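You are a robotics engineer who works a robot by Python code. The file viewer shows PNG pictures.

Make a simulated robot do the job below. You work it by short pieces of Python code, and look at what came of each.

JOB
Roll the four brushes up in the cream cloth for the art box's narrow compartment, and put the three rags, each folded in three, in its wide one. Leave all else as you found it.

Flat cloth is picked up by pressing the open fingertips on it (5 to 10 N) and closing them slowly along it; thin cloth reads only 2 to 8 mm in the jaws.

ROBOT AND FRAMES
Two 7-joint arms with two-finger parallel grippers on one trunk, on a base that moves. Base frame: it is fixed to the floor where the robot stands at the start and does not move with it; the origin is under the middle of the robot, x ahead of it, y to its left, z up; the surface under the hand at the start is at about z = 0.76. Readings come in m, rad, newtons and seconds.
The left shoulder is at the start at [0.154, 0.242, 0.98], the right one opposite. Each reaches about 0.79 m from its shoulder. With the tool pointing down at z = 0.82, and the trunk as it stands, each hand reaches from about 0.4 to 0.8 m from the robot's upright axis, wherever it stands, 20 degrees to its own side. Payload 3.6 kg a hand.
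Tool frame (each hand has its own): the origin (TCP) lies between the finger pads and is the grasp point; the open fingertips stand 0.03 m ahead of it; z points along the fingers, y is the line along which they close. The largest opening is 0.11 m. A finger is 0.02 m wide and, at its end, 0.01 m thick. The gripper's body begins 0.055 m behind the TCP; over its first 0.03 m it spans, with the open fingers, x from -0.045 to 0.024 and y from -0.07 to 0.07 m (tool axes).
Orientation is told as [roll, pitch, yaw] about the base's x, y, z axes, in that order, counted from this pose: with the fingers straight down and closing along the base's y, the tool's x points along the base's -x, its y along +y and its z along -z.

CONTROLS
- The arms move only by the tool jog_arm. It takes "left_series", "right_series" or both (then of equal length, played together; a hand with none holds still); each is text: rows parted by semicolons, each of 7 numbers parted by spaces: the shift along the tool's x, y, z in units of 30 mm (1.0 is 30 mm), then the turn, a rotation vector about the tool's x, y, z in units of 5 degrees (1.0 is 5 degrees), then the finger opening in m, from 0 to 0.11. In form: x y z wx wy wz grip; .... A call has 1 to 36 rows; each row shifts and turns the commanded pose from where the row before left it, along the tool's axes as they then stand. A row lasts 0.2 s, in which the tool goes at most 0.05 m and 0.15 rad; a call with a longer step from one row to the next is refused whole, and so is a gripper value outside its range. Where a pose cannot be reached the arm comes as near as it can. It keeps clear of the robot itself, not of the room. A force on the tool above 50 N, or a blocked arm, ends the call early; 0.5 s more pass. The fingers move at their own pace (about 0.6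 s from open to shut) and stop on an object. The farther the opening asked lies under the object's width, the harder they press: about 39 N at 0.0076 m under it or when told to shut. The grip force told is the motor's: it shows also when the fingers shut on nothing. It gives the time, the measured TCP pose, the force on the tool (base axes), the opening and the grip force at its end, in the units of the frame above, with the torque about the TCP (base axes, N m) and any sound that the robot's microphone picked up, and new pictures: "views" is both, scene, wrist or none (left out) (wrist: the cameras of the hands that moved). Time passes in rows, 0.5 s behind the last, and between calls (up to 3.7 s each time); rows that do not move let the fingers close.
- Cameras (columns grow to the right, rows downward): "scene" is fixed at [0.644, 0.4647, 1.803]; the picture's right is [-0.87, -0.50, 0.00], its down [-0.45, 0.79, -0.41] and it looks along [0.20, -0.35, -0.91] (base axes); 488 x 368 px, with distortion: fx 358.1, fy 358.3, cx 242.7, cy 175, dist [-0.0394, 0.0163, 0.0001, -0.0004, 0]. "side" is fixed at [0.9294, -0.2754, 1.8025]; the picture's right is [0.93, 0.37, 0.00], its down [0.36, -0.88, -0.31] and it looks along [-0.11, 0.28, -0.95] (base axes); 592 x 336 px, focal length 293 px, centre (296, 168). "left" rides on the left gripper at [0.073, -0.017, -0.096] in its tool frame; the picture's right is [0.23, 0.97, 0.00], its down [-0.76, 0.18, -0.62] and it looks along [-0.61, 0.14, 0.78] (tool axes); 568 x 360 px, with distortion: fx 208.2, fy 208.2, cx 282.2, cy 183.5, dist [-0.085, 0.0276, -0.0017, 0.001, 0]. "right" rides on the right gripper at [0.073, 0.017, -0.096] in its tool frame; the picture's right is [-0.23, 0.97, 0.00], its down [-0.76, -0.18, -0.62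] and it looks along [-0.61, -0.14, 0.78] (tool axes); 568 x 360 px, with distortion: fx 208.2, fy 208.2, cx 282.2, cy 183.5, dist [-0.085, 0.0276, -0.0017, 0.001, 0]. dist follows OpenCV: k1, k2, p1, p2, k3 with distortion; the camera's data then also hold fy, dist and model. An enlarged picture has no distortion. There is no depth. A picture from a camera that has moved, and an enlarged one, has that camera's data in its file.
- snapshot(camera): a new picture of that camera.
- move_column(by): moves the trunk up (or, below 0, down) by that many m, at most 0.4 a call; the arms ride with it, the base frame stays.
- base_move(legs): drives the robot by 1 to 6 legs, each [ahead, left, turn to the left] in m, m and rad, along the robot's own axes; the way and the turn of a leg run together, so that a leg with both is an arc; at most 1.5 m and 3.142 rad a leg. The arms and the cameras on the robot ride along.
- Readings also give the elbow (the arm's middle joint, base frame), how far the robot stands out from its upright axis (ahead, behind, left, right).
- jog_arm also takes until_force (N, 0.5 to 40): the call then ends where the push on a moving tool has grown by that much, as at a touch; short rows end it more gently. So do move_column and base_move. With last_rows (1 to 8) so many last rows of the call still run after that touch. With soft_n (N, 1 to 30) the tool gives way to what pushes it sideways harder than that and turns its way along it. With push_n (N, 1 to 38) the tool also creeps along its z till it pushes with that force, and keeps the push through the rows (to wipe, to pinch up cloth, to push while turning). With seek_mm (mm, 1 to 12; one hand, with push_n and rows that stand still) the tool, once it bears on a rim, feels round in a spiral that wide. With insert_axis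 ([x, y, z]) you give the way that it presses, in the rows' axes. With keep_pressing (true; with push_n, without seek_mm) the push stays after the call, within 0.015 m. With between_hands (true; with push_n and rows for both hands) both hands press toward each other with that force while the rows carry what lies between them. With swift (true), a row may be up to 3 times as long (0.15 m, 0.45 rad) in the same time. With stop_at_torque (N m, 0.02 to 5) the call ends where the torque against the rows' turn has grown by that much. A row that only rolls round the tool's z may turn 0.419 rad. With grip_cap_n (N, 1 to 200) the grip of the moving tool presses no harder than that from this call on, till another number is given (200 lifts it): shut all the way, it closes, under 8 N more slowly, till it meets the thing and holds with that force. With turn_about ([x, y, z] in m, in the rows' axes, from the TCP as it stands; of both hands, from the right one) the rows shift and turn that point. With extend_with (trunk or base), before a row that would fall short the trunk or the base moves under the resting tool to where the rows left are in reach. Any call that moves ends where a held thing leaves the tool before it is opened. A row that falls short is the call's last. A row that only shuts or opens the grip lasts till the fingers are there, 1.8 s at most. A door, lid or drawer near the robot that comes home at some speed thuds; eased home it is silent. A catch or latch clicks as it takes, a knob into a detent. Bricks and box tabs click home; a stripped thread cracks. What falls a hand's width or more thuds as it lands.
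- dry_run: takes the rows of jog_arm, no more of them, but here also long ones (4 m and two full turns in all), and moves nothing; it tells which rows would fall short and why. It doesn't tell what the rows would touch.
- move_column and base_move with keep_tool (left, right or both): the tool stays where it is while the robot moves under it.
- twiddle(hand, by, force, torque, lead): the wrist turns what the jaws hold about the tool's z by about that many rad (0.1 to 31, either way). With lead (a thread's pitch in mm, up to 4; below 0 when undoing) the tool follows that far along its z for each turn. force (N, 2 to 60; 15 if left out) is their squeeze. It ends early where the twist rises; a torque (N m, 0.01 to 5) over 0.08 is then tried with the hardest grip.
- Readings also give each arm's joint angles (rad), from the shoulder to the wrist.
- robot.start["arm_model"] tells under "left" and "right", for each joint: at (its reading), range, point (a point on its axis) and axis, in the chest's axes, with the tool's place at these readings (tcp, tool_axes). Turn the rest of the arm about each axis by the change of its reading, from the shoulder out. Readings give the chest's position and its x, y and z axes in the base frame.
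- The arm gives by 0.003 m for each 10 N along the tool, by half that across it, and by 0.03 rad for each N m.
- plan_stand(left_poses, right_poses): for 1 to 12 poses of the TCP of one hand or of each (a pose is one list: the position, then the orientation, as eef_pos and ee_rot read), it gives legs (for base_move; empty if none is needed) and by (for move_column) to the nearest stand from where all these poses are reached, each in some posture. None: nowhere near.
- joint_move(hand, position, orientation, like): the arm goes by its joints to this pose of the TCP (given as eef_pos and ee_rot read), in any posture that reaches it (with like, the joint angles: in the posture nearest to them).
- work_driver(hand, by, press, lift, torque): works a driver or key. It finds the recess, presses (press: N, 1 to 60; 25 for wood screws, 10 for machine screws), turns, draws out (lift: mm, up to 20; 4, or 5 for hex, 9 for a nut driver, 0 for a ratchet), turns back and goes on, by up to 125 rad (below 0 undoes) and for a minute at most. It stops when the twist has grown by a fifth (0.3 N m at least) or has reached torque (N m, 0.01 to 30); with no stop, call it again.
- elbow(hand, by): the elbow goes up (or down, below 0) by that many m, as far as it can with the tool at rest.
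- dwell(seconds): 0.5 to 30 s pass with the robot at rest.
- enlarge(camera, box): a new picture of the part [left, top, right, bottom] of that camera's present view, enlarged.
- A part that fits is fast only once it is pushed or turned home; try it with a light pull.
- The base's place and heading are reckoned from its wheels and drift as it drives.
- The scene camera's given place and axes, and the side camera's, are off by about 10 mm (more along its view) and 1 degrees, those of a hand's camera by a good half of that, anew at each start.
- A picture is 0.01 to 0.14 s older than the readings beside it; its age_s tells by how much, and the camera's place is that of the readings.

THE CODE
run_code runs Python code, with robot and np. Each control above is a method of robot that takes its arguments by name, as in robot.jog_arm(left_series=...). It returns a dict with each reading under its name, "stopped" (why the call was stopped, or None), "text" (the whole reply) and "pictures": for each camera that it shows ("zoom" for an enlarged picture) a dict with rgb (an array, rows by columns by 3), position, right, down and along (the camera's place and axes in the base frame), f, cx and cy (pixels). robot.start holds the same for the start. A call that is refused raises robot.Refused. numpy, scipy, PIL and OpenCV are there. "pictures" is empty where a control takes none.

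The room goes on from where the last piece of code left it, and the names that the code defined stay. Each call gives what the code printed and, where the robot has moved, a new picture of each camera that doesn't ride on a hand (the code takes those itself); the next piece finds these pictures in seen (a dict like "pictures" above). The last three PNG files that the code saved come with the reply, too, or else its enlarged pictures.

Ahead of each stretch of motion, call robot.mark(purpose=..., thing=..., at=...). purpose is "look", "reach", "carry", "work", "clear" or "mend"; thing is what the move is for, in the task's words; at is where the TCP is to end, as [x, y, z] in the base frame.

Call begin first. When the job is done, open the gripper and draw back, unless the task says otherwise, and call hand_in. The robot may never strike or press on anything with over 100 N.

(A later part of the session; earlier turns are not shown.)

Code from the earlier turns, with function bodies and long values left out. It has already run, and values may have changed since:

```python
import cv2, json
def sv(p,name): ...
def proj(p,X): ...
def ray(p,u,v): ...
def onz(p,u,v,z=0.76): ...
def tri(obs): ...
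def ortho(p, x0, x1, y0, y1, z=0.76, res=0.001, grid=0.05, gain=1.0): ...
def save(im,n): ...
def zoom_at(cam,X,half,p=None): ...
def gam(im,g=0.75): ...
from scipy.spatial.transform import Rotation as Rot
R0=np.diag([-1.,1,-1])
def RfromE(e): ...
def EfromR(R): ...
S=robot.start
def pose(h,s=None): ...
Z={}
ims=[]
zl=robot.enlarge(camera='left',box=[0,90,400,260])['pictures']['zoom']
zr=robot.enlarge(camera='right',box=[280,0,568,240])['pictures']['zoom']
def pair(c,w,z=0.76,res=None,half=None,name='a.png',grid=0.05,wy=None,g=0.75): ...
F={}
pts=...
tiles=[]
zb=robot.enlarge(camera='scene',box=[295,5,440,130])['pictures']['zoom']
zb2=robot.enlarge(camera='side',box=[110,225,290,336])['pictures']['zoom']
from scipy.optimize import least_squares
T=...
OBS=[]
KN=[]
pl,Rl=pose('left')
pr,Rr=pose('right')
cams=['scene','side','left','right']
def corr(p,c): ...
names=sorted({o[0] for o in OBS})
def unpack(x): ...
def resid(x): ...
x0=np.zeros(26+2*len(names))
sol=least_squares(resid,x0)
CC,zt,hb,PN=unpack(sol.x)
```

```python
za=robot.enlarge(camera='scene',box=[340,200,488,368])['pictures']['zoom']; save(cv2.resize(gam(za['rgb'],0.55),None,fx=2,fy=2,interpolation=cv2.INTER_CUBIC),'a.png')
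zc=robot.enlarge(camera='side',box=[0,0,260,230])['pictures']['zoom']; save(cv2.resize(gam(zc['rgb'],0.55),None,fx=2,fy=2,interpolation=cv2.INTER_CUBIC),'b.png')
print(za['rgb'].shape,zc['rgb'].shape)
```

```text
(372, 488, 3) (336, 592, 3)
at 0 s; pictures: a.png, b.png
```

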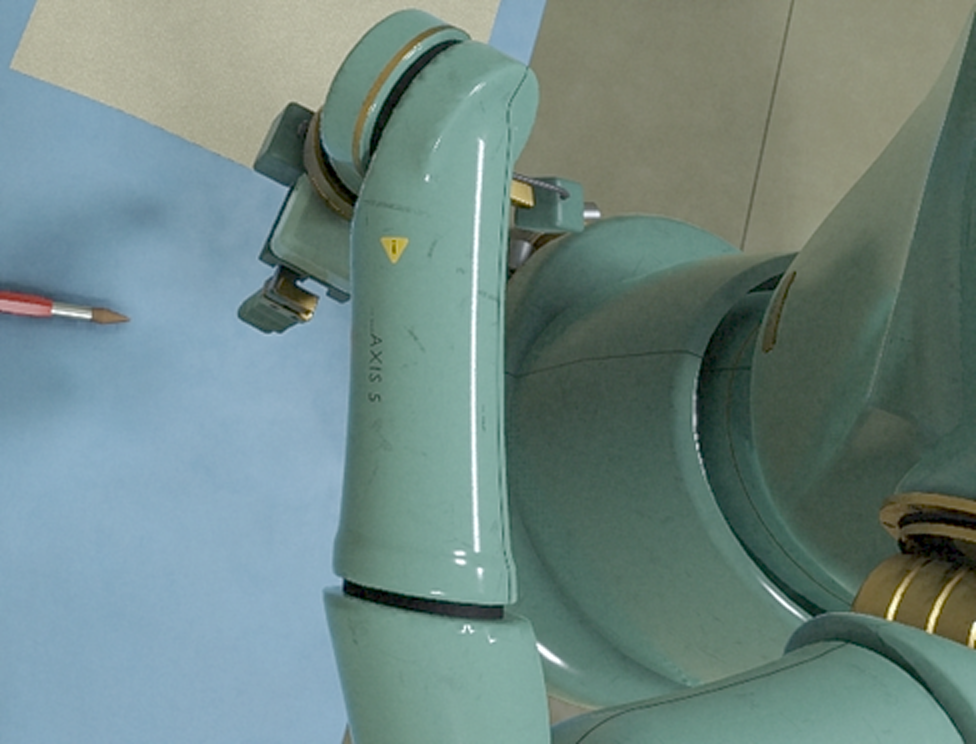

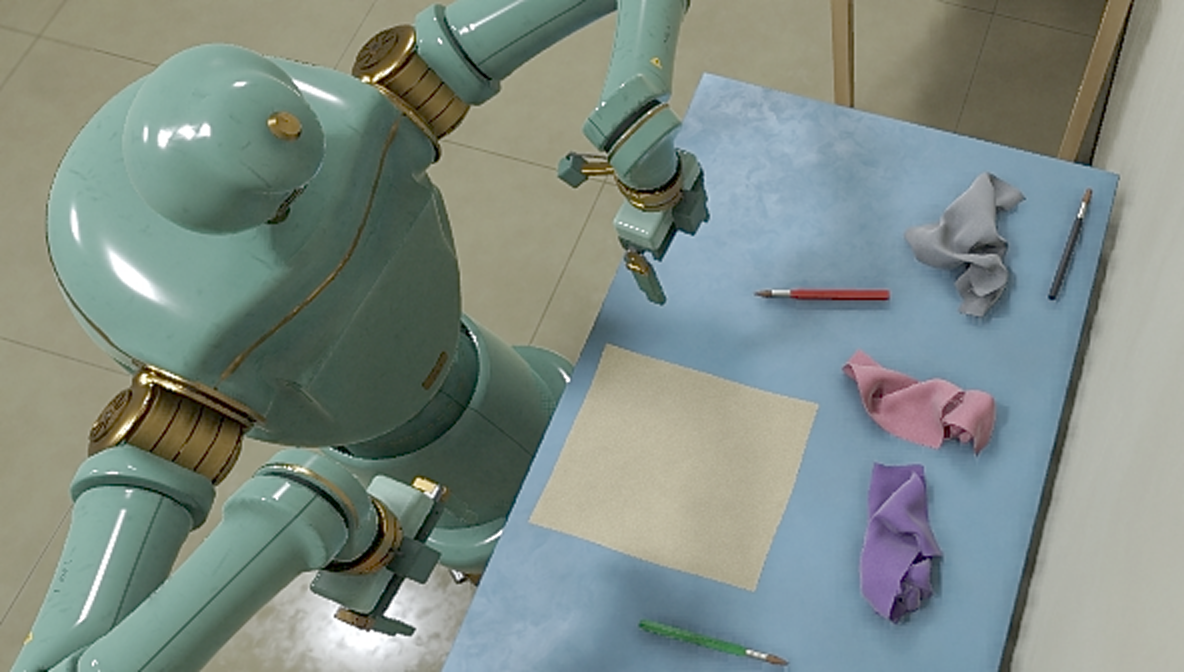

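```python
zac=corr(za,CC['scene']); zcc=corr(zc,CC['side'])
print('plate',tri([(zac,778/2,310/2),(zcc,436/2,370/2)]))
# collar seam front
print('seam',tri([(zac,700/2,355/2),(zcc,463/2,410/2)]))
print('crease', tri([(zac,872/2,395/2),(zcc,372/2,318/2)]))
for z in (0.7,0.76,0.8,0.85,0.9,0.95): print(z,onz(zac,752/2,400/2,z),onz(zcc,460/2,300/2,z),onz(zcc,420/2,400/2,z))
AM=robot.start['arm_model']
def chest(s): return np.array(s['chest position'],float),np.array(s['chest axes'],float).T
def fk(h,q,ch,links=False):
    m=AM[h]; R=np.eye(3); t=np.zeros(3); Js=[]
    for i in range(7):
        a=np.array(m['axis'][i]); a=a/np.linalg.norm(a); p=np.array(m['point'][i])
        Js.append((R@p+t,R@a))
        Ri=Rot.from_rotvec(a*(q[i]-m['at'][i])).as_matrix()
        t=t+R@(p-Ri@p); R=R@Ri
    P=R@np.array(m['tcp'])+t; Rt=R@np.array(m['tool_axes']).T
    c,Rc=ch
    Js=[(Rc@p+c,Rc@a) for p,a in Js]
    return Rc@P+c,Rc@Rt,Js
for h in ['left','right']:
    P,Rt,Js=fk(h,S[h+'_joint angles'],chest(S)); print(P,EfromR(Rt)); print(np.array([j[0] for j in Js]))
print(robot.move_column.__doc__ if hasattr(robot.move_column,'__doc__') else '')
```

```text
plate (array([ 0.1621, -0.001 ,  0.6893]), [0.0015223861193555343, 0.001522386119355539])
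seam (array([ 0.1315, -0.0067,  0.5251]), [0.0022465756116578054, 0.0022465756116577906])
crease (array([0.0902, 0.0294, 0.7306]), [0.018244835275260884, 0.018244835275260975])
0.7 [0.164  0.0702 0.7   ] [0.1467 0.1069 0.7   ] [ 0.1738 -0.0517  0.7   ]
0.76 [0.19   0.0916 0.76  ] [0.1886 0.0867 0.76  ] [ 0.2142 -0.0634  0.76  ]
0.8 [0.2074 0.1058 0.8   ] [0.2165 0.0732 0.8   ] [ 0.2412 -0.0711  0.8   ]
0.85 [0.2291 0.1236 0.85  ] [0.2514 0.0563 0.85  ] [ 0.2748 -0.0808  0.85  ]
0.9 [0.2508 0.1414 0.9   ] [0.2863 0.0395 0.9   ] [ 0.3085 -0.0905  0.9   ]
0.95 [0.2725 0.1592 0.95  ] [0.3212 0.0226 0.95  ] [ 0.3422 -0.1003  0.95  ]
[0.5165 0.1762 0.9425] [-0.0033  0.0049  0.0072]
[[0.1541 0.1737 0.9804]
 [0.1541 0.2417 0.9804]
 [0.218  0.3043 1.0079]
 [0.3851 0.4288 1.0794]
 [0.4442 0.3562 1.1034]
 [0.5174 0.1769 1.1325]
 [0.5171 0.1767 1.0775]]
[ 0.4672 -0.2577  0.9946] [ 0.0004  0.0007 -0.0017]
[[ 0.1541 -0.1736  0.9804]
 [ 0.1541 -0.2417  0.9804]
 [ 0.197  -0.3198  1.009 ]
 [ 0.3176 -0.4861  1.0886]
 [ 0.3795 -0.4236  1.1285]
 [ 0.4673 -0.2577  1.1846]
 [ 0.4673 -0.2577  1.1297]]
None
at 0 s; pictures: none, as the robot has not moved
```

```python
from scipy.interpolate import PchipInterpolator
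D=np.radians
def Rof(yaw,tx=0,ty=0): # degrees; tilt = rotation vector about world x,y applied after yaw
    return Rot.from_rotvec([D(tx),D(ty),0]).as_matrix()@Rot.from_euler('z',D(yaw)).as_matrix()@R0
def decomp(R,yref=0):
    z=R[:,2]; ax=np.cross([0,0,-1.],z); s=np.linalg.norm(ax); ang=np.arctan2(s,-z[2]); v=ax/s*ang if s>1e-9 else np.zeros(3)
    M=Rot.from_rotvec(v).as_matrix().T@R@R0.T; yaw=np.degrees(np.arctan2(M[1,0],M[0,0]))
    yaw+=360*round((yref-yaw)/360)
    return yaw,np.degrees(v[0]),np.degrees(v[1])
def lean(ang,heading): # fingers point toward 'heading' (deg) by ang deg -> (tx,ty)
    return ang*np.sin(D(heading)),-ang*np.cos(D(heading))
YAW={'left':0.,'right':0.}; GR={'left':0.11,'right':0.11}
def cur(h):
    p,R=pose(h,S); y=decomp(R,YAW[h]); return np.array([*p,*y,GR[h]])
def path(h,wps,n=None):
    # wps: (row, pos, (yaw,tx,ty), grip); None keeps the earlier value
    c=cur(h); ts=[0]; V=[c]
    for w in wps:
        v=V[-1].copy()
        if w[1] is not None: v[:3]=w[1]
        if len(w)>2 and w[2] is not None: v[3:6]=w[2] if np.ndim(w[2]) else (w[2],0,0)
        if len(w)>3 and w[3] is not None: v[6]=w[3]
        ts.append(w[0]); V.append(v)
    n=n or ts[-1]
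    if n>ts[-1]: ts.append(n); V.append(V[-1])
    V=np.array(V)
    from scipy.interpolate import CubicHermiteSpline
    dV=PchipInterpolator(ts,V).derivative()(ts) if len(ts)>2 else np.zeros_like(V)
    dV[0]*=0.3; dV[-1]*=0.0
    return CubicHermiteSpline(ts,V,dV)(np.arange(n+1))
def rows_of(Q):
    out=[]; ms=mr=0
    for a,b in zip(Q[:-1],Q[1:]):
        Ra=Rof(*a[3:6]); Rb=Rof(*b[3:6]); d=Ra.T@(b[:3]-a[:3]); w=Rot.from_matrix(Ra.T@Rb).as_rotvec()
        ms=max(ms,np.linalg.norm(d)); mr=max(mr,np.linalg.norm(w))
        out.append(' '.join('%.4f'%x for x in [*(d/0.03),*(np.degrees(w)/5),float(np.clip(b[6],0,0.11))]))
    return '; '.join(out),ms,mr
def show(r):
    print('t=%.1f stopped=%s'%(r['time_s'],r['stopped']),'base',r.get('robot x, y, heading'))
    for h in ('left','right'):
        if h+'_eef_pos' in r: print(' ',h,np.array(r[h+'_eef_pos']),np.round(decomp(RfromE(r[h+'_ee_rot']),YAW[h]),1),'F',r[h+'_contact_force'],'w',r[h+'_gripper_width'],'gf',r[h+'_grasp_force'],'q',np.round(r[h+'_joint angles'],2))
    extra=[l for l in r['text'].split('\n') if not any(l.startswith(k) for k in ('left_','right_','time_s','trunk travel','robot x','stands out','chest '))]
    if extra: print('  >',' | '.join(extra))
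def upd(r):
    global S
    S={**S,**r}
    for h in YAW: YAW[h]=decomp(RfromE(S[h+'_ee_rot']),YAW[h])[0]
def go(L=None,R=None,dry=False,quiet=False,**kw):
    n=max([w[-1][0] for w in (L,R) if w]); a={}; Qs={}
    for h,w in (('left',L),('right',R)):
        if w:
            Qs[h]=path(h,w,n); s,ms,mr=rows_of(Qs[h]); a[h+'_series']=s
            if dry or ms>0.05 or mr>0.15: print(h,'max step %.3f m %.3f rad'%(ms,mr))
    if dry:
        t=robot.dry_run(**a)['text']; print(t); return t
    r=robot.jog_arm(**a,**kw)
    for h,Q in Qs.items():
        if not r['stopped']: YAW[h]=Q[-1][3]
        GR[h]=float(Q[-1][6])
    upd(r)
    if not quiet: show(r)
    return r
def ik(h,P,Rt,ch,q0,it=200):
    lo,hi=np.array(AM[h]['range']).T; q=np.array(q0,float)
    for _ in range(it):
        p,R,Js=fk(h,q,ch); e=np.r_[P-p,0.2*Rot.from_matrix(Rt@R.T).as_rotvec()]
        if np.linalg.norm(e)<2e-4: break
        J=np.array([np.r_[np.cross(a,p-o),0.2*a] for o,a in Js]).T
        for _k in range(2):
            dq=J.T@np.linalg.solve(J@J.T+1e-4*np.eye(6),e)
            bad=((q>=hi-1e-6)&(dq>0))|((q<=lo+1e-6)&(dq<0)); J[:,bad]=0
        dq*=min(1,0.2/max(1e-9,np.abs(dq).max())); q=np.clip(q+dq,lo,hi)
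    return q,np.linalg.norm(e[:3]),np.linalg.norm(e[3:])/0.2
def chest_at(bx,by,hd):
    c,Rc=np.array([0.1373,0.0006,0.9876]),np.array(robot.start['chest axes']).T
    Rz=Rot.from_euler('z',D(hd)).as_matrix(); return Rz@c+[bx,by,0],Rz@Rc
def gp(b,d=0.085):
    e=PN[b+'T']-PN[b+'E']; e/=np.linalg.norm(e); return PN[b+'E']+d*e
for b in ['red','gr','y','d']: print(b,gp(b))
for st in [(0.12,0,5),(0.12,0.1,0),(0.11,0.15,-10),(0.11,0.2,0),(0.10,0.2,-15)]:
    for t in (0,15,25):
        q,e1,e2=ik('left',np.r_[gp('d')[:2],0.795],Rof(-88.9,*lean(t,1)),chest_at(*st),S['left_joint angles']); print('dark',st,t,np.round(q,2),round(e1,3),round(e2,3))
for st in [(0.13,0,5),(0.13,-0.05,10),(0.13,-0.1,20)]:
    for t in (0,15,25):
        q,e1,e2=ik('right',np.r_[gp('y')[:2],0.795],Rof(-71.8,*lean(t,18)),chest_at(*st),S['right_joint angles']); print('yel',st,t,np.round(q,2),round(e1,3),round(e2,3))
go(L=[(10,np.r_[gp('red')[:2],0.85],21.2,0.04),(14,np.r_[gp('red')[:2],0.795])],R=[(10,np.r_[gp('gr')[:2],0.85],6.8,0.04),(14,np.r_[gp('gr')[:2],0.795])],dry=True)
```

```text
red [0.6544 0.279  0.7677]
gr [ 0.702  -0.2106  0.7677]
y [ 0.9261 -0.3169  0.7677]
d [0.9403 0.4746 0.7677]
dark (0.12, 0, 5) 0 [ 1.87  0.33 -0.68  0.29  1.14 -1.79 -1.23] 0.083 0.262
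dark (0.12, 0, 5) 15 [ 1.83  0.34 -0.68  0.31  1.16 -1.56 -1.32] 0.051 0.139
dark (0.12, 0, 5) 25 [ 1.79  0.38 -0.78  0.37  1.28 -1.36 -1.37] 0.029 0.079
dark (0.12, 0.1, 0) 0 [ 1.81  0.31 -0.62  0.38  1.23 -1.89 -1.03] 0.043 0.174
dark (0.12, 0.1, 0) 15 [ 1.93  0.23 -0.64  0.05  1.11 -1.52 -1.31] 0.019 0.058
dark (0.12, 0.1, 0) 25 [ 1.81  0.38 -0.92  0.4   1.4  -1.46 -1.18] 0.0 0.0
dark (0.11, 0.15, -10) 0 [ 1.9   0.4  -0.49  0.16  1.09 -1.9  -1.08] 0.027 0.105
dark (0.11, 0.15, -10) 15 [ 1.81  0.55 -0.92  0.47  1.52 -1.73 -1.  ] 0.0 0.0
dark (0.11, 0.15, -10) 25 [ 1.66  0.73 -0.91  0.89  1.48 -1.6  -0.86] 0.0 0.0
dark (0.11, 0.2, 0) 0 [ 1.87  0.14 -0.65  0.27  1.19 -1.88 -0.92] 0.05 0.172
dark (0.11, 0.2, 0) 15 [ 1.84  0.14 -0.7   0.3   1.17 -1.65 -1.  ] 0.017 0.051
dark (0.11, 0.2, 0) 25 [ 1.8   0.25 -0.99  0.5   1.37 -1.49 -0.94] 0.0 0.0
dark (0.1, 0.2, -15) 0 [ 1.92  0.43 -0.46  0.12  1.07 -1.92 -1.04] 0.021 0.075
dark (0.1, 0.2, -15) 15 [ 1.74  0.68 -0.92  0.69  1.58 -1.8  -0.81] 0.0 0.0
dark (0.1, 0.2, -15) 25 [ 1.63  0.82 -0.94  1.01  1.5  -1.62 -0.73] 0.0 0.0
yel (0.13, 0, 5) 0 [ 1.97  0.25 -1.93  0.03 -1.79  1.84 -2.6 ] 0.016 0.046
yel (0.13, 0, 5) 15 [ 1.91  0.61 -1.46  0.7  -2.11  1.6  -2.19] 0.0 0.0
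yel (0.13, 0, 5) 25 [ 1.84  0.76 -1.38  0.99 -2.09  1.39 -1.99] 0.0 0.0
yel (0.13, -0.05, 10) 0 [ 1.97  0.36 -1.61  0.19 -2.15  1.91 -2.5 ] 0.001 0.003
yel (0.13, -0.05, 10) 15 [ 1.9   0.76 -1.46  0.96 -2.14  1.61 -2.  ] 0.0 0.0
yel (0.13, -0.05, 10) 25 [ 1.84  0.89 -1.41  1.18 -2.13  1.39 -1.82] 0.0 0.0
yel (0.13, -0.1, 20) 0 [ 1.98  0.84 -1.61  0.86 -2.15  1.9  -2.13] 0.0 0.0
yel (0.13, -0.1, 20) 15 [ 1.92  1.05 -1.52  1.23 -2.12  1.58 -1.82] 0.0 0.0
yel (0.13, -0.1, 20) 25 [ 1.87  1.16 -1.49  1.4  -2.12  1.35 -1.65] 0.0 0.0
left max step 0.026 m 0.050 rad
right max step 0.037 m 0.017 rad
right hand would fall short: row 5, 6, 7, 8, 9 (row 5: joint 7 at its end (1 is at the shoulder); short by 0.003 m and 0.0 rad; another posture of the arm reaches the last pose; with extend_with the robot looks for a place from which the rows are in reach)
at 0 s; pictures: scene, side
```

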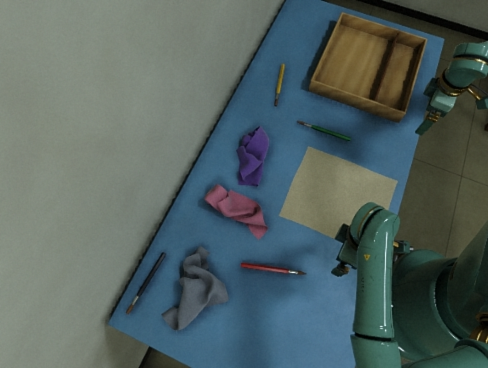

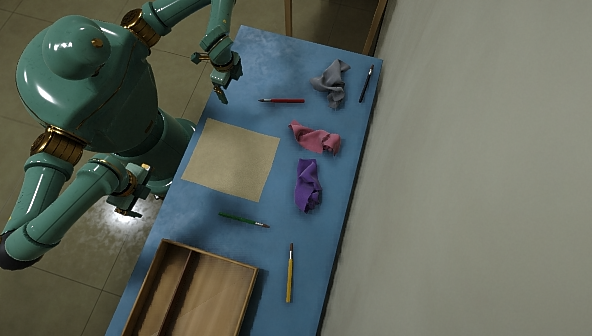

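```python
robot.mark(purpose='reach',thing='red and green brushes',at=[0.654,0.279,0.795])
r=go(L=[(9,np.r_[gp('red')[:2],0.83],21.2,0.04)],R=[(4,[0.58,-0.235,0.95],-3,0.07),(10,np.r_[gp('gr')[:2],0.83],5,0.04)],views='wrist')
def wview(h,r=None,c=None,w=0.1,z=0.7677,res=0.0004,grid=0.02):
    p=r['pictures'][h] if r else robot.snapshot(camera=h)['pictures'][h]
    P,R=pose(h); c=P[:2] if c is None else c
    q=corr(p,np.zeros(6))
    im=gam(ortho(q,c[0]-w,c[0]+w,c[1]-w,c[1]+w,z=z,res=res,grid=grid)).copy()
    for s in (-1,1):
        cs=[P+R@np.array([a,s*(S[h+'_gripper_width']/2+b),0.03]) for a,b in ((-.01,0),(.01,0),(.01,.01),(-.01,.01))]
        cv2.polylines(im,[np.array([[(c[1]+w-x[1])/res,(c[0]+w-x[0])/res] for x in cs]).round().astype(np.int32)],True,(255,0,0),1)
    return im,p
a,pa=wview('left',r); b,pb=wview('right',r)
save(np.hstack([a,b]),'a.png'); save(np.hstack([pa['rgb'],pb['rgb']]),'b.png')
```

```text
t=3.5 stopped=None base [-0.001, -0.0006, -0.0]
  left [0.6504 0.2763 0.8343] [20.4  0.3 -0. ] F [0.2, 0.0, 0.3] w 0.0418 gf 0.0 q [ 2.05  0.73 -1.57  1.39  2.29 -2.01  1.68]
  right [ 0.6576 -0.2216  0.8808] [ 0.3 -0.1 -0.5] F [-0.1, -0.1, 0.0] w 0.0451 gf 0.0 q [ 2.52  0.48 -2.25  1.32 -1.47  1.61 -3.02]
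  > right hand out of reach, approached as far as the arm can: row 8 (row 8: joint 7 at its end (1 is at the shoulder); short by 0.034 m and 0.052 rad) | left joints allow a turn about the tool's z of: [5.236, -1.745] | right joints allow a turn about the tool's z of: [5.934, 0.0]
at 4 s; pictures: scene, side, a.png, b.png
```

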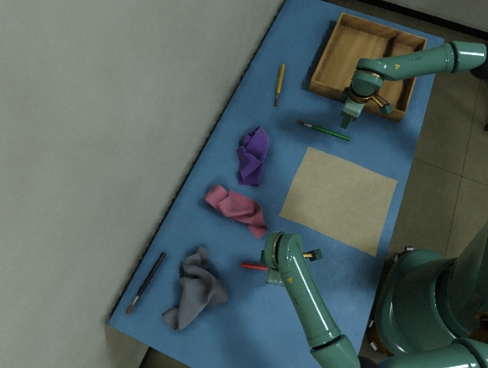

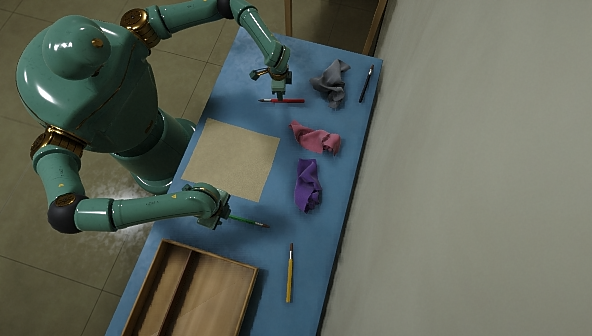

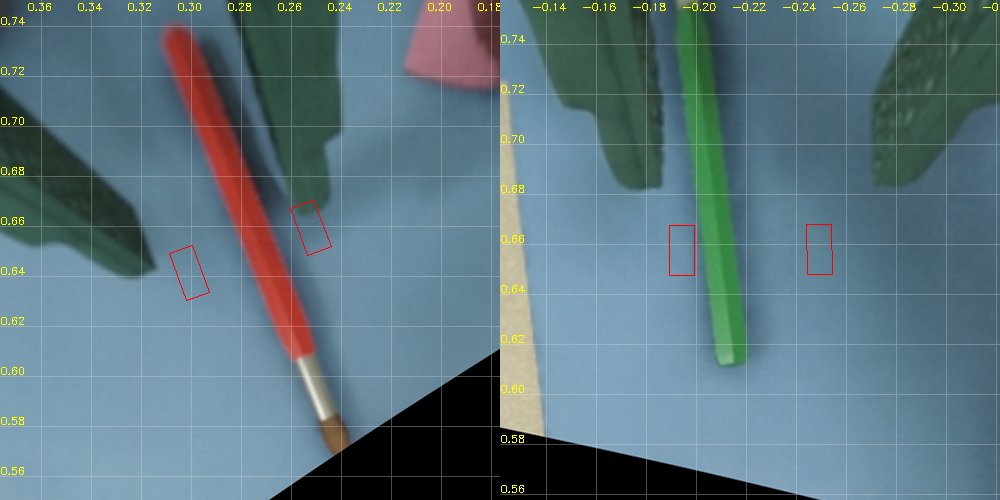

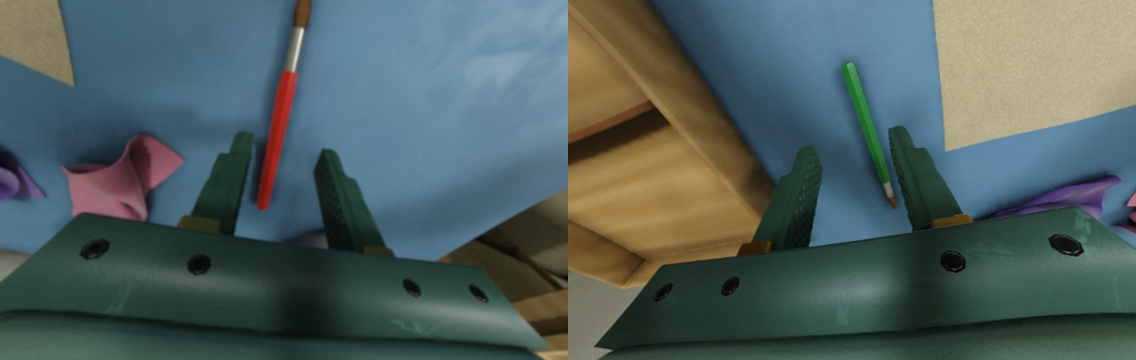

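```python
GR['right']=0.045; GR['left']=0.042
for yw in (7,3,0):
    for x in (0.70,0.685):
        print(yw,x); go(R=[(6,[x,-0.2075-(0.70-x)*0.11,0.803],yw,0.04)],dry=True)
# fingertip self-check of the hand cameras
for h,p in (('left',pa),('right',pb)):
    P,R=pose(h); w=S[h+'_gripper_width']
    z=robot.enlarge(camera=h,box=[190,100,380,220])['pictures']['zoom']; im=gam(z['rgb']).copy()
    for s in (-1,1):
        for a in (-.01,.01):
            for b in (0,.01):
                uv=proj(z,P+R@[a,s*(w/2+b),0.03]); cv2.circle(im,tuple(np.round(uv).astype(int).tolist()),2,(255,0,0),1)
    save(cv2.resize(im,None,fx=1.6,fy=1.6,interpolation=cv2.INTER_CUBIC),'a.png' if h=='left' else 'b.png')
```

```text
7 0.7
right max step 0.022 m 0.028 rad
right hand would fall short: row 2, 3, 4, 5, 6 (row 2: joint 7 at its end (1 is at the shoulder); short by 0.014 m and 0.017 rad; another posture of the arm reaches the last pose; with extend_with the robot looks for a place from which the rows are in reach)
7 0.685
right max step 0.020 m 0.028 rad
right hand would fall short: row 2, 3, 4, 5 (row 2: joint 7 at its end (1 is at the shoulder); short by 0.007 m and 0.017 rad; another posture of the arm reaches the last pose; with extend_with the robot looks for a place from which the rows are in reach)
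3 0.7
right max step 0.022 m 0.012 rad
right hand would fall short: row 2, 3, 4, 5 (row 2: joint 7 at its end (1 is at the shoulder); short by 0.003 m and 0.0 rad; another posture of the arm reaches the last pose; with extend_with the robot looks for a place from which the rows are in reach)
3 0.685
right max step 0.020 m 0.012 rad
right hand would fall short: row 4, 6 (row 4: joint 7 at its end (1 is at the shoulder); short by 0.005 m and 0.0 rad; another posture of the arm reaches the last pose; with extend_with the robot looks for a place from which the rows are in reach)
0 0.7
right max step 0.022 m 0.003 rad
right hand would fall short: row 4, 5 (row 4: joint 7 at its end (1 is at the shoulder); short by 0.012 m and 0.017 rad; another posture of the arm reaches the last pose; with extend_with the robot looks for a place from which the rows are in reach)
0 0.685
right max step 0.020 m 0.003 rad
every row is in reach
at 4 s; pictures: scene, side, a.png, b.png
```

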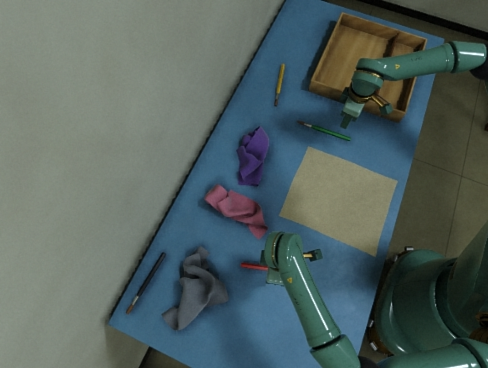

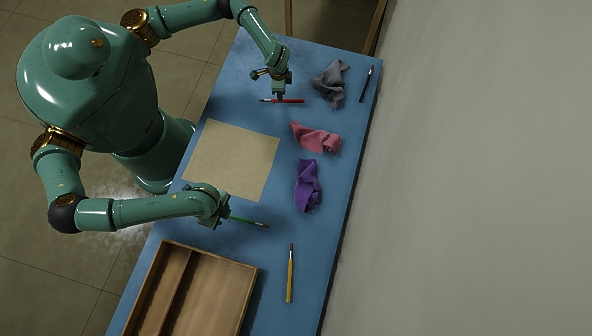

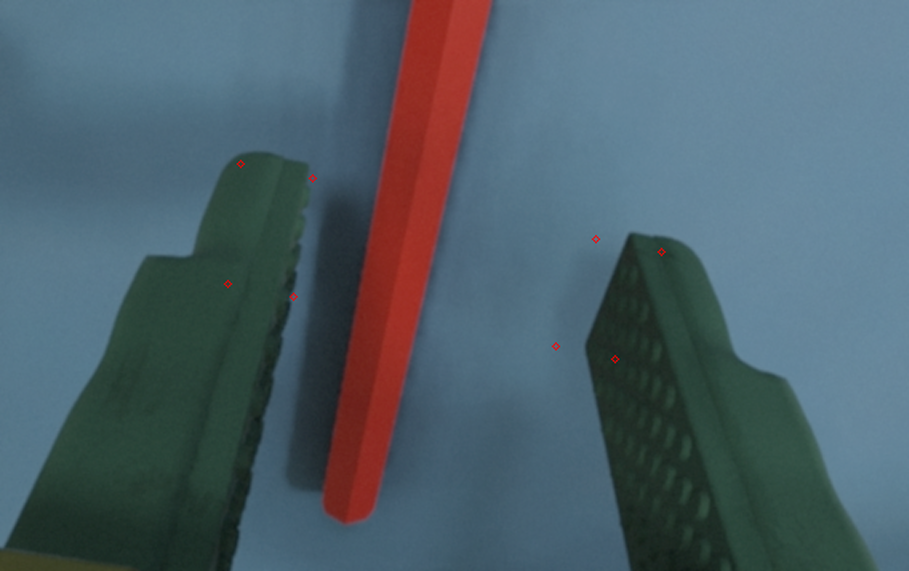

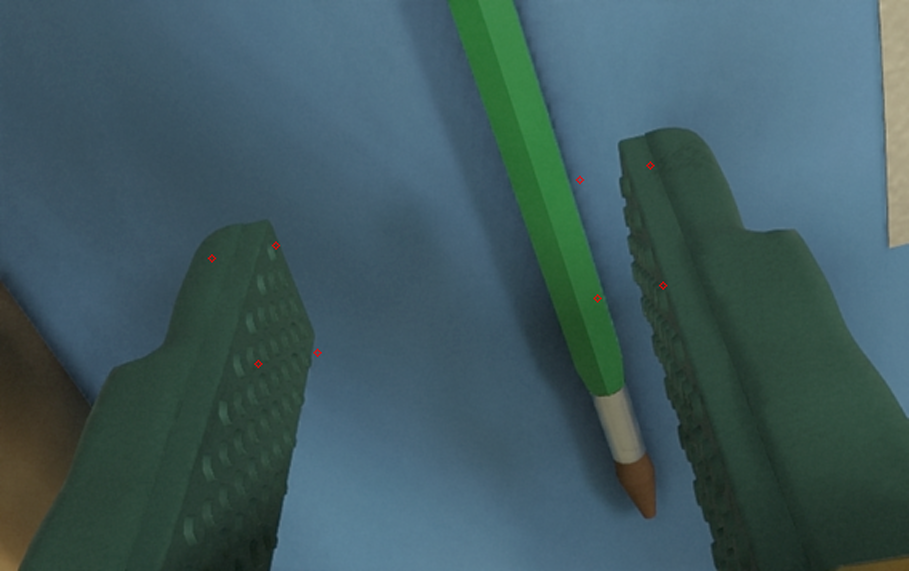

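```python
def ok(L=None,R=None):
    n=max([w[-1][0] for w in (L,R) if w]); a={}
    for h,w in (('left',L),('right',R)):
        if w:
            s,ms,mr=rows_of(path(h,w,n)); a[h+'_series']=s
            if ms>0.05 or mr>0.15: print('too fast',h,ms,mr); return False
    t=robot.dry_run(**a)['text']
    if 'every row is in reach' not in t: print(t); return False
    return True
def mv(L=None,R=None,**kw):
    if not ok(L,R): raise RuntimeError('not in reach')
    r=go(L,R,**kw)
    if r['stopped'] or 'out of reach' in r['text']: 
        if 'until_force' not in kw: raise RuntimeError('stopped: '+str(r['stopped']))
    return r
def raw(h,rows,quiet=False,**kw):
    s='; '.join(' '.join('%.4f'%x for x in [*(np.array(w[:3])/0.03),*(np.array(w[3:6])/5),w[6]]) for w in rows)
    r=robot.jog_arm(**{h+'_series':s},**kw); GR[h]=rows[-1][6]; upd(r)
    if not quiet: show(r)
    return r
def touch(h,depth=0.018,f=2.5,back=0.002,step=0.003,**kw):
    R=pose(h)[1]; dn=R.T@[0,0,-1.]; n=int(round(depth/step))
    rows=[[*(dn*step),0,0,0,GR[h]]]*n
    if back: rows+=[[*(-dn*back),0,0,0,GR[h]]]; kw['last_rows']=1
    return raw(h,rows,until_force=f,**kw)
robot.mark(purpose='reach',thing='red and green brushes',at=[0.654,0.276,0.793])
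mv(L=[(6,[0.654,0.2755,0.803],21,0.04)],R=[(6,[0.685,-0.2092,0.803],0,0.04)])
r=touch('left'); r=touch('right')
```

```text
t=5.0 stopped=None base [-0.001, -0.0006, -0.0]
  left [0.6534 0.2748 0.8036] [21.3 -0.2 -0.1] F [0.2, -0.5, 0.5] w 0.0418 gf 0.0 q [ 1.98  0.72 -1.57  1.38  2.22 -1.94  1.65]
  right [ 0.6841 -0.2091  0.804 ] [-0.1 -0.  -0.1] F [-1.1, -0.4, 3.1] w 0.0418 gf 0.1 q [ 2.28  0.42 -2.17  1.18 -1.55  1.53 -2.98]
  > left joints allow a turn about the tool's z of: [5.061, -1.745] | right joints allow a turn about the tool's z of: [5.934, 0.0]
t=7.0 stopped=stopped in row 7 (left hand): the force on the tool changed by as much as was asked; the commanded pose now lies on the row's line, as far along as the tool got base [-0.001, -0.0006, -0.0]
  left [0.654  0.2747 0.7858] [21.3 -0.2 -0.1] F [0.7, 0.0, 1.3] w 0.0418 gf 0.1 q [ 1.94  0.72 -1.56  1.38  2.17 -1.9   1.63]
  right [ 0.6851 -0.209   0.8041] [-0.1 -0.1 -0.2] F [-0.2, 0.2, 0.0] w 0.0421 gf 0.1 q [ 2.28  0.42 -2.17  1.18 -1.55  1.53 -2.98]
  > left joints allow a turn about the tool's z of: [5.061, -1.745] | stopped in row 7 (left hand): the force on the tool changed by as much as was asked; the commanded pose now lies on the row's line, as far along as the tool got
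t=8.6 stopped=None base [-0.001, -0.0006, -0.0]
  left [0.6538 0.2746 0.7858] [21.3 -0.1 -0. ] F [0.9, 0.5, 1.3] w 0.0418 gf 0.4 q [ 1.94  0.72 -1.56  1.38  2.17 -1.9   1.64]
  right [ 0.6843 -0.2091  0.8061] [-0.1 -0.1 -0.2] F [-0.3, -0.4, 0.1] w 0.0421 gf 0.0 q [ 2.29  0.42 -2.17  1.18 -1.55  1.53 -2.98]
  > right joints allow a turn about the tool's z of: [5.934, 0.0] | a touch in row 2; it went on from row 7
at 9 s; pictures: scene, side
```

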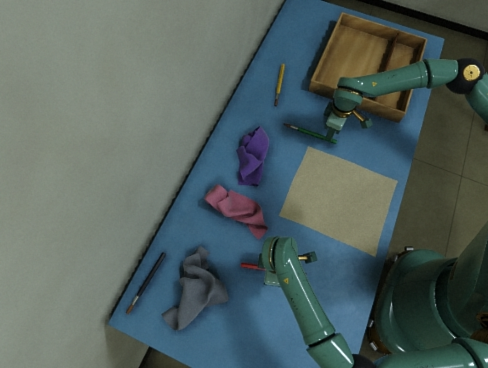

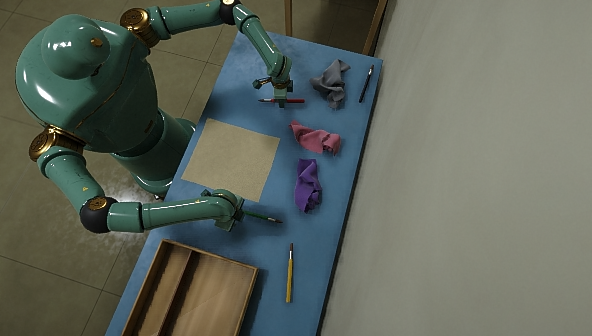

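```python
a,pa=wview('left',z=0.762); b,pb=wview('right',z=0.762)
save(np.hstack([a,b]),'a.png'); save(np.hstack([pa['rgb'],pb['rgb']]),'b.png')
z1=zoom_at('scene',[0.7,-0.21,0.8],60); z2=zoom_at('side',[0.7,-0.21,0.8],70)
save(np.hstack([gam(z1['rgb'])[:336],gam(z2['rgb'])]),'c.png')
print(S['chest position'],S['chest axes'],S['right_moment'],S['left_moment'])
```

```text
[0.1357, 0.0, 0.9891] [[0.9269, 0.0, -0.3754], [0.0, 1.0, 0.0], [0.3754, 0.0, 0.9269]] [0.06, -0.04, -0.01] [0.05, 0.02, -0.02]
at 9 s; pictures: a.png, b.png, c.png
```

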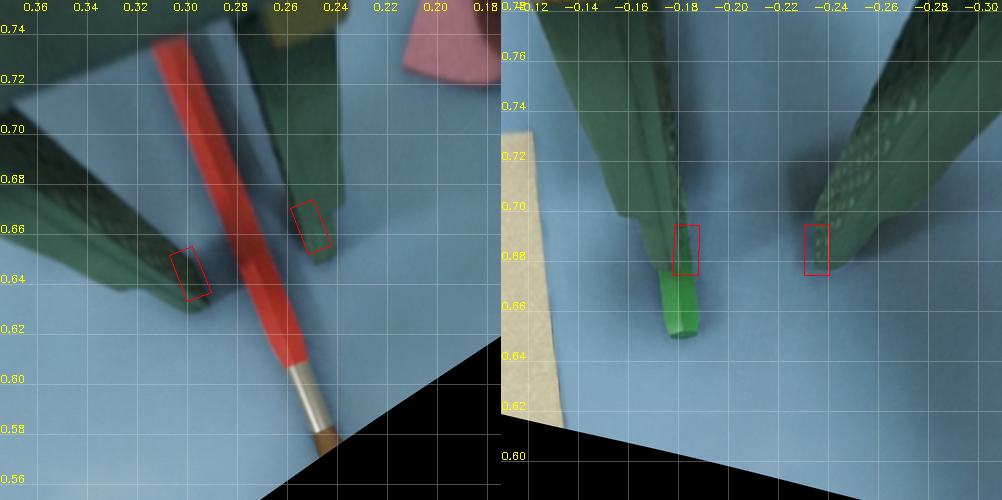

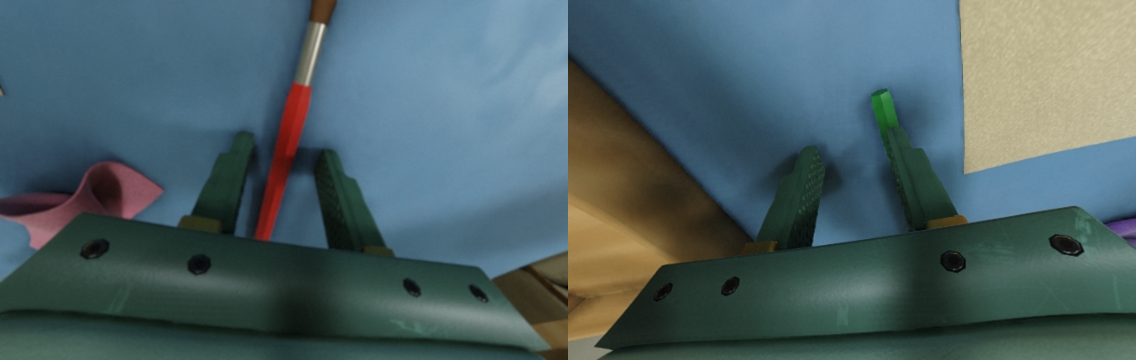

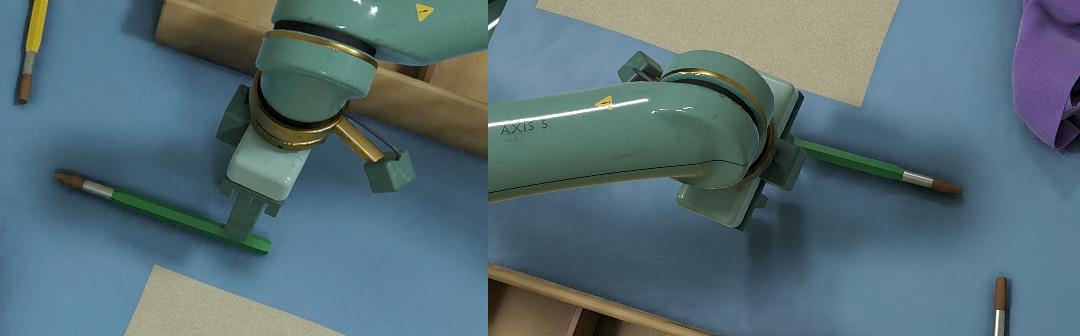

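```python
print(onz(corr(z1,CC['scene']),268,247,0.766),onz(corr(z1,CC['scene']),54,175,0.766),onz(corr(z2,CC['side']),962-488,190,0.766))
robot.mark(purpose='mend',thing='green brush',at=[0.692,-0.185,0.793])
print(ok(R=[(2,[0.684,-0.205,0.811],-2),(5,[0.692,-0.185,0.811],-4),(8,[0.692,-0.185,0.80])]))
for P_,y_ in (([0.684,-0.205,0.811],-2),([0.692,-0.185,0.811],-4),([0.692,-0.185,0.79],-4)):
    print(ik('right',np.array(P_),Rof(y_),chest(S),S['right_joint angles']))
```

```text
[ 0.6539 -0.191   0.766 ] [ 0.8376 -0.167   0.766 ] [ 0.8366 -0.1664  0.766 ]
True
(array([ 2.2944,  0.4083, -2.165 ,  1.1736, -1.5468,  1.5477, -2.9568]), np.float64(4.5505281567258196e-05), np.float64(0.00013795304220532193))
(array([ 2.2734,  0.3437, -2.1546,  1.1026, -1.5362,  1.5634, -2.9287]), np.float64(1.2534837917585322e-05), np.float64(6.054880569151852e-05))
(array([ 2.235 ,  0.3447, -2.1546,  1.1051, -1.5435,  1.5217, -2.9047]), np.float64(1.5566250506760795e-05), np.float64(7.246556985019387e-05))
at 9 s; pictures: scene, side
```

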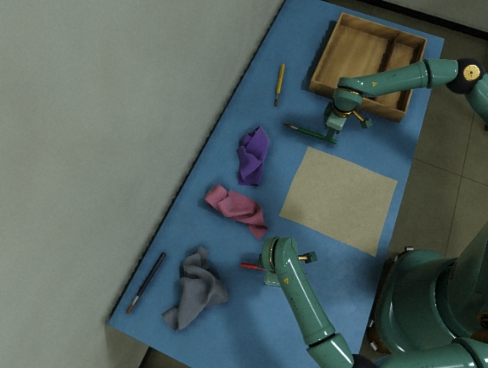

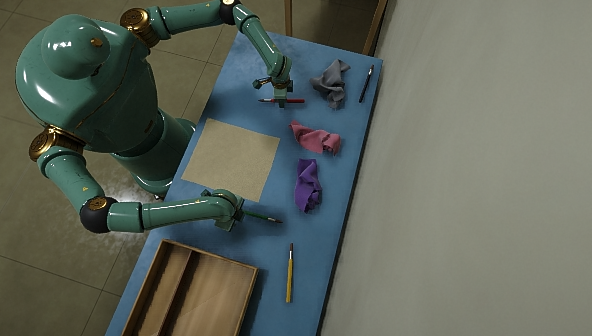

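```python
mv(R=[(2,[0.684,-0.205,0.811],-2),(5,[0.692,-0.182,0.811],-4),(8,[0.692,-0.182,0.799])])
r=touch('right',depth=0.018)
b,pb=wview('right',z=0.764); save(b,'a.png')
```

```text
t=10.4 stopped=None base [-0.001, -0.0006, -0.0]
  left [0.6538 0.2744 0.7858] [21.3 -0.1  0. ] F [0.2, -0.4, 1.3] w 0.0418 gf 0.1 q [ 1.94  0.72 -1.56  1.38  2.17 -1.9   1.64]
  right [ 0.6924 -0.1816  0.7996] [-3.8  0.2  0.3] F [-0.1, 0.1, -0.1] w 0.0421 gf 0.2 q [ 2.25  0.34 -2.15  1.1  -1.54  1.55 -2.92]
  > right joints allow a turn about the tool's z of: [5.934, 0.0]
t=12.5 stopped=None base [-0.001, -0.0006, -0.0]
  left [0.6535 0.2745 0.7858] [21.4 -0.1  0. ] F [-0.7, -0.1, 2.0] w 0.0418 gf 0.4 q [ 1.94  0.72 -1.56  1.38  2.17 -1.9   1.64]
  right [ 0.6926 -0.1818  0.7941] [-3.8  0.2  0.3] F [0.1, -0.1, 0.0] w 0.0421 gf 0.1 q [ 2.24  0.34 -2.15  1.1  -1.54  1.54 -2.92]
  > right joints allow a turn about the tool's z of: [5.934, 0.0] | a touch in row 4; it went on from row 7
at 12 s; pictures: scene, side, a.png
```

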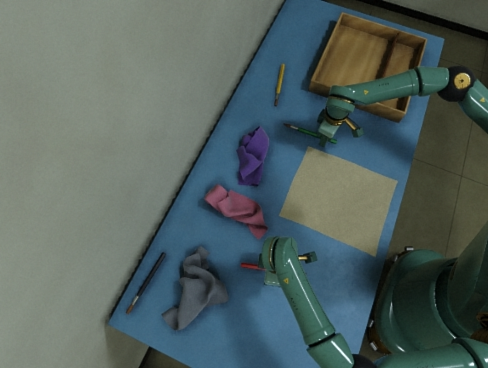

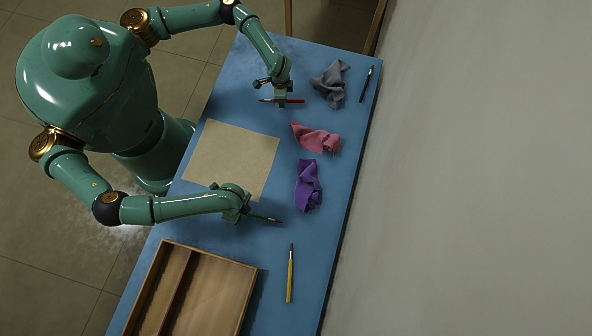

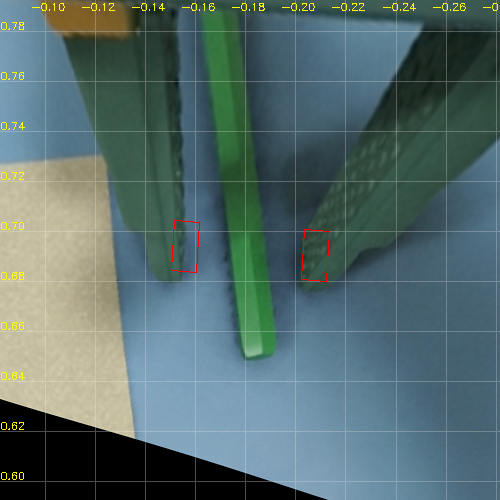

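```python
CC0=np.array([0.567,-0.016]); TH=4.9
eu=np.array([np.cos(D(TH)),np.sin(D(TH))]); ev=np.array([-eu[1],eu[0]])
def cl(u,v,z): return np.r_[CC0+u*eu+v*ev,z]
robot.mark(purpose='reach',thing='red and green brushes',at=[0.654,0.275,0.788])
mv(L=[(1,[0.6535,0.2745,0.788]),(4,None,None,0.006),(5,)+(None,)],R=[(1,None),(4,None,None,0.006),(5,None)])
robot.mark(purpose='carry',thing='red brush',at=list(cl(0.069,-0.004,0.792)))
r=mv(L=[(3,[0.652,0.268,0.83],12),(10,[0.637,0.06,0.845],-45),(16,cl(0.069,-0.004,0.82),TH-90),(19,cl(0.069,-0.004,0.80))],
     R=[(4,[0.675,-0.195,0.85],-12),(18,[0.60,-0.29,0.88],TH-90)],views='wrist')
a,pa=wview('left',r,z=0.76,w=0.14,res=0.0005); save(a,'a.png')
```

```text
t=14.1 stopped=None base [-0.001, -0.0006, -0.0]
  left [0.6538 0.2745 0.7881] [21.3 -0.1  0.3] F [0.0, 0.0, 0.2] w 0.0127 gf 34.9 q [ 1.95  0.72 -1.57  1.37  2.18 -1.91  1.64]
  right [ 0.6919 -0.1814  0.794 ] [-3.9  0.1 -0.1] F [-0.1, 0.2, 0.1] w 0.0127 gf 33.7 q [ 2.24  0.34 -2.15  1.11 -1.55  1.53 -2.9 ]
  > left joints allow a turn about the tool's z of: [5.061, -1.745] | right joints allow a turn about the tool's z of: [5.934, 0.0]
too fast left 0.03932213522088222 0.16493488143156732
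Traceback (most recent call last):
  File "code16", line 8, in <module>
    r=mv(L=[(3,[0.652,0.268,0.83],12),(10,[0.637,0.06,0.845],-45),(16,cl(0.069,-0.004,0.82),TH-90),(19,cl(0.069,-0.004,0.80))],
  File "code12", line 12, in mv
    if not ok(L,R): raise RuntimeError('not in reach')
                    ^^^^^^^^^^^^^^^^^^^^^^^^^^^^^^^^^^
RuntimeError: not in reach
at 14 s; pictures: scene, side
```

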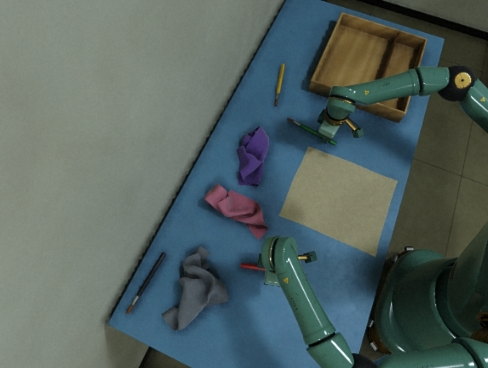

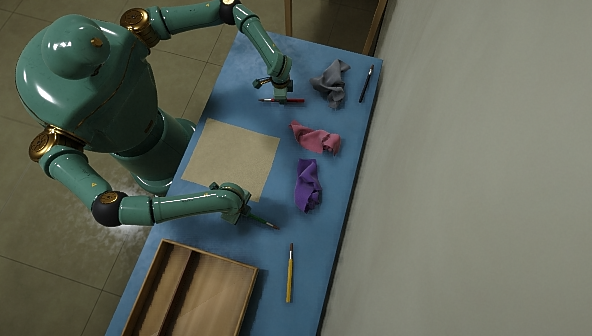

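```python
robot.mark(purpose='carry',thing='red brush',at=list(cl(0.069,-0.004,0.792)))
r=mv(L=[(3,[0.652,0.268,0.83],12),(11,[0.637,0.07,0.845],-44),(18,cl(0.069,-0.004,0.818),TH-90),(21,cl(0.069,-0.004,0.798))],
     R=[(4,[0.68,-0.19,0.85],-12),(20,[0.63,-0.24,0.885],TH-90)],views='wrist')
a,pa=wview('left',r,z=0.76,w=0.14,res=0.0005); save(a,'a.png')
```

```text
t=18.6 stopped=None base [-0.001, -0.0006, -0.0]
  left [ 0.6366 -0.0139  0.7977] [-85.   -0.1  -0.2] F [0.0, -0.1, 0.2] w 0.0127 gf 35.3 q [ 1.82  0.01 -1.31  1.08  2.07 -2.15  0.29]
  right [ 0.6305 -0.2403  0.8853] [-85.1  -0.    0.2] F [-0.1, 0.0, -0.1] w 0.0127 gf 34.4 q [ 2.53  0.6  -2.19  1.46 -1.57  1.66 -1.49]
  > left joints allow a turn about the tool's z of: [3.491, -3.316] | right joints allow a turn about the tool's z of: [4.538, -1.396]
at 19 s; pictures: scene, side, a.png
```

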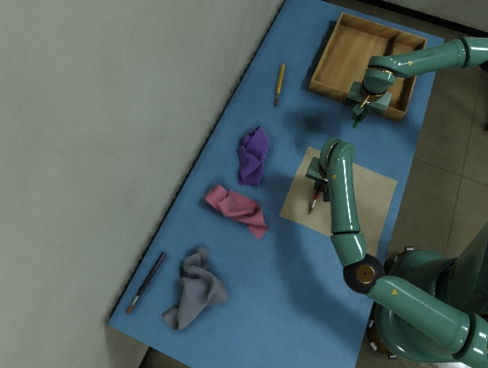

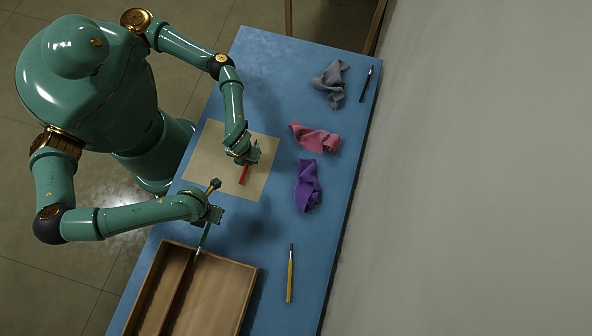

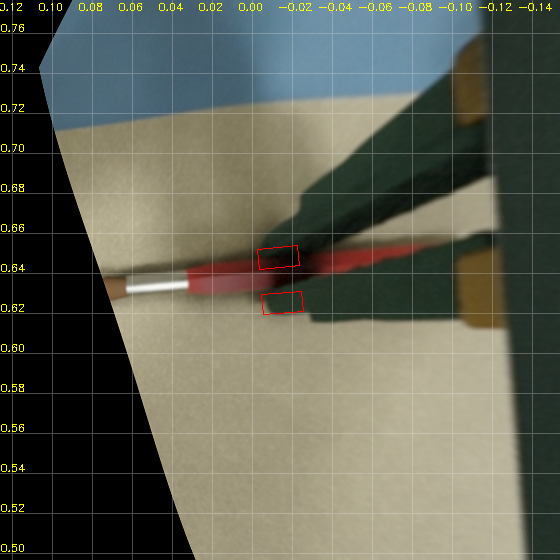

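```python
r=touch('left',depth=0.015,f=2.0,back=0.001)
robot.mark(purpose='clear',thing='red brush',at=[0.62,0.30,0.90])
p=pose('left')[0]
mv(L=[(2,p,None,0.022),(3,p),(6,p+[0,0.003,0.045])])
robot.mark(purpose='carry',thing='green brush',at=list(cl(0.040,0.05,0.797)))
r=mv(L=[(10,[0.60,0.33,0.90],-70,0.035)],
     R=[(2,[0.628,-0.235,0.885]),(12,cl(0.040,0.045,0.84)),(16,cl(0.040,0.05,0.806))],views='wrist')
a,pa=wview('right',r,z=0.767,w=0.1); save(a,'a.png'); sv(pa,'b.png')
```

```text
t=20.6 stopped=None base [-0.001, -0.0006, -0.0]
  left [ 0.6364 -0.0145  0.7896] [-85.   -0.1  -0.2] F [-0.2, -0.3, -0.2] w 0.0127 gf 35.1 q [ 1.8   0.01 -1.31  1.08  2.05 -2.13  0.28]
  right [ 0.6305 -0.2403  0.8851] [-85.1  -0.    0.2] F [0.0, 0.2, -0.1] w 0.0127 gf 33.0 q [ 2.53  0.6  -2.19  1.46 -1.57  1.66 -1.49]
  > left joints allow a turn about the tool's z of: [3.491, -3.316] | a touch in row 5; it went on from row 6
t=22.2 stopped=None base [-0.001, -0.0006, -0.0]
  left [ 0.6365 -0.0111  0.8346] [-84.9  -0.1  -0.1] F [0.0, -0.5, 0.1] w 0.0227 gf 0.1 q [ 1.9   0.01 -1.31  1.07  2.17 -2.21  0.34]
  right [ 0.6304 -0.2403  0.8852] [-85.1  -0.    0.2] F [-0.3, 0.2, -0.2] w 0.0127 gf 33.8 q [ 2.53  0.6  -2.19  1.46 -1.57  1.66 -1.49]
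  > left joints allow a turn about the tool's z of: [3.665, -3.142]
t=25.9 stopped=None base [-0.001, -0.0006, -0.0]
  left [0.6002 0.33   0.9   ] [-70.2  -0.1  -0.1] F [0.1, -0.3, 0.0] w 0.0356 gf 0.1 q [ 2.02  0.92 -1.31  1.56  2.51 -2.4   0.34]
  right [0.6024 0.0374 0.8058] [-85.1  -0.3   0.3] F [-0.2, 0.0, -0.2] w 0.0127 gf 34.1 q [ 2.26 -0.04 -2.01  1.19 -1.56  1.54 -1.  ]
  > left joints allow a turn about the tool's z of: [3.665, -3.316] | right joints allow a turn about the tool's z of: [4.014, -1.92]
at 26 s; pictures: scene, side, a.png, b.png
```

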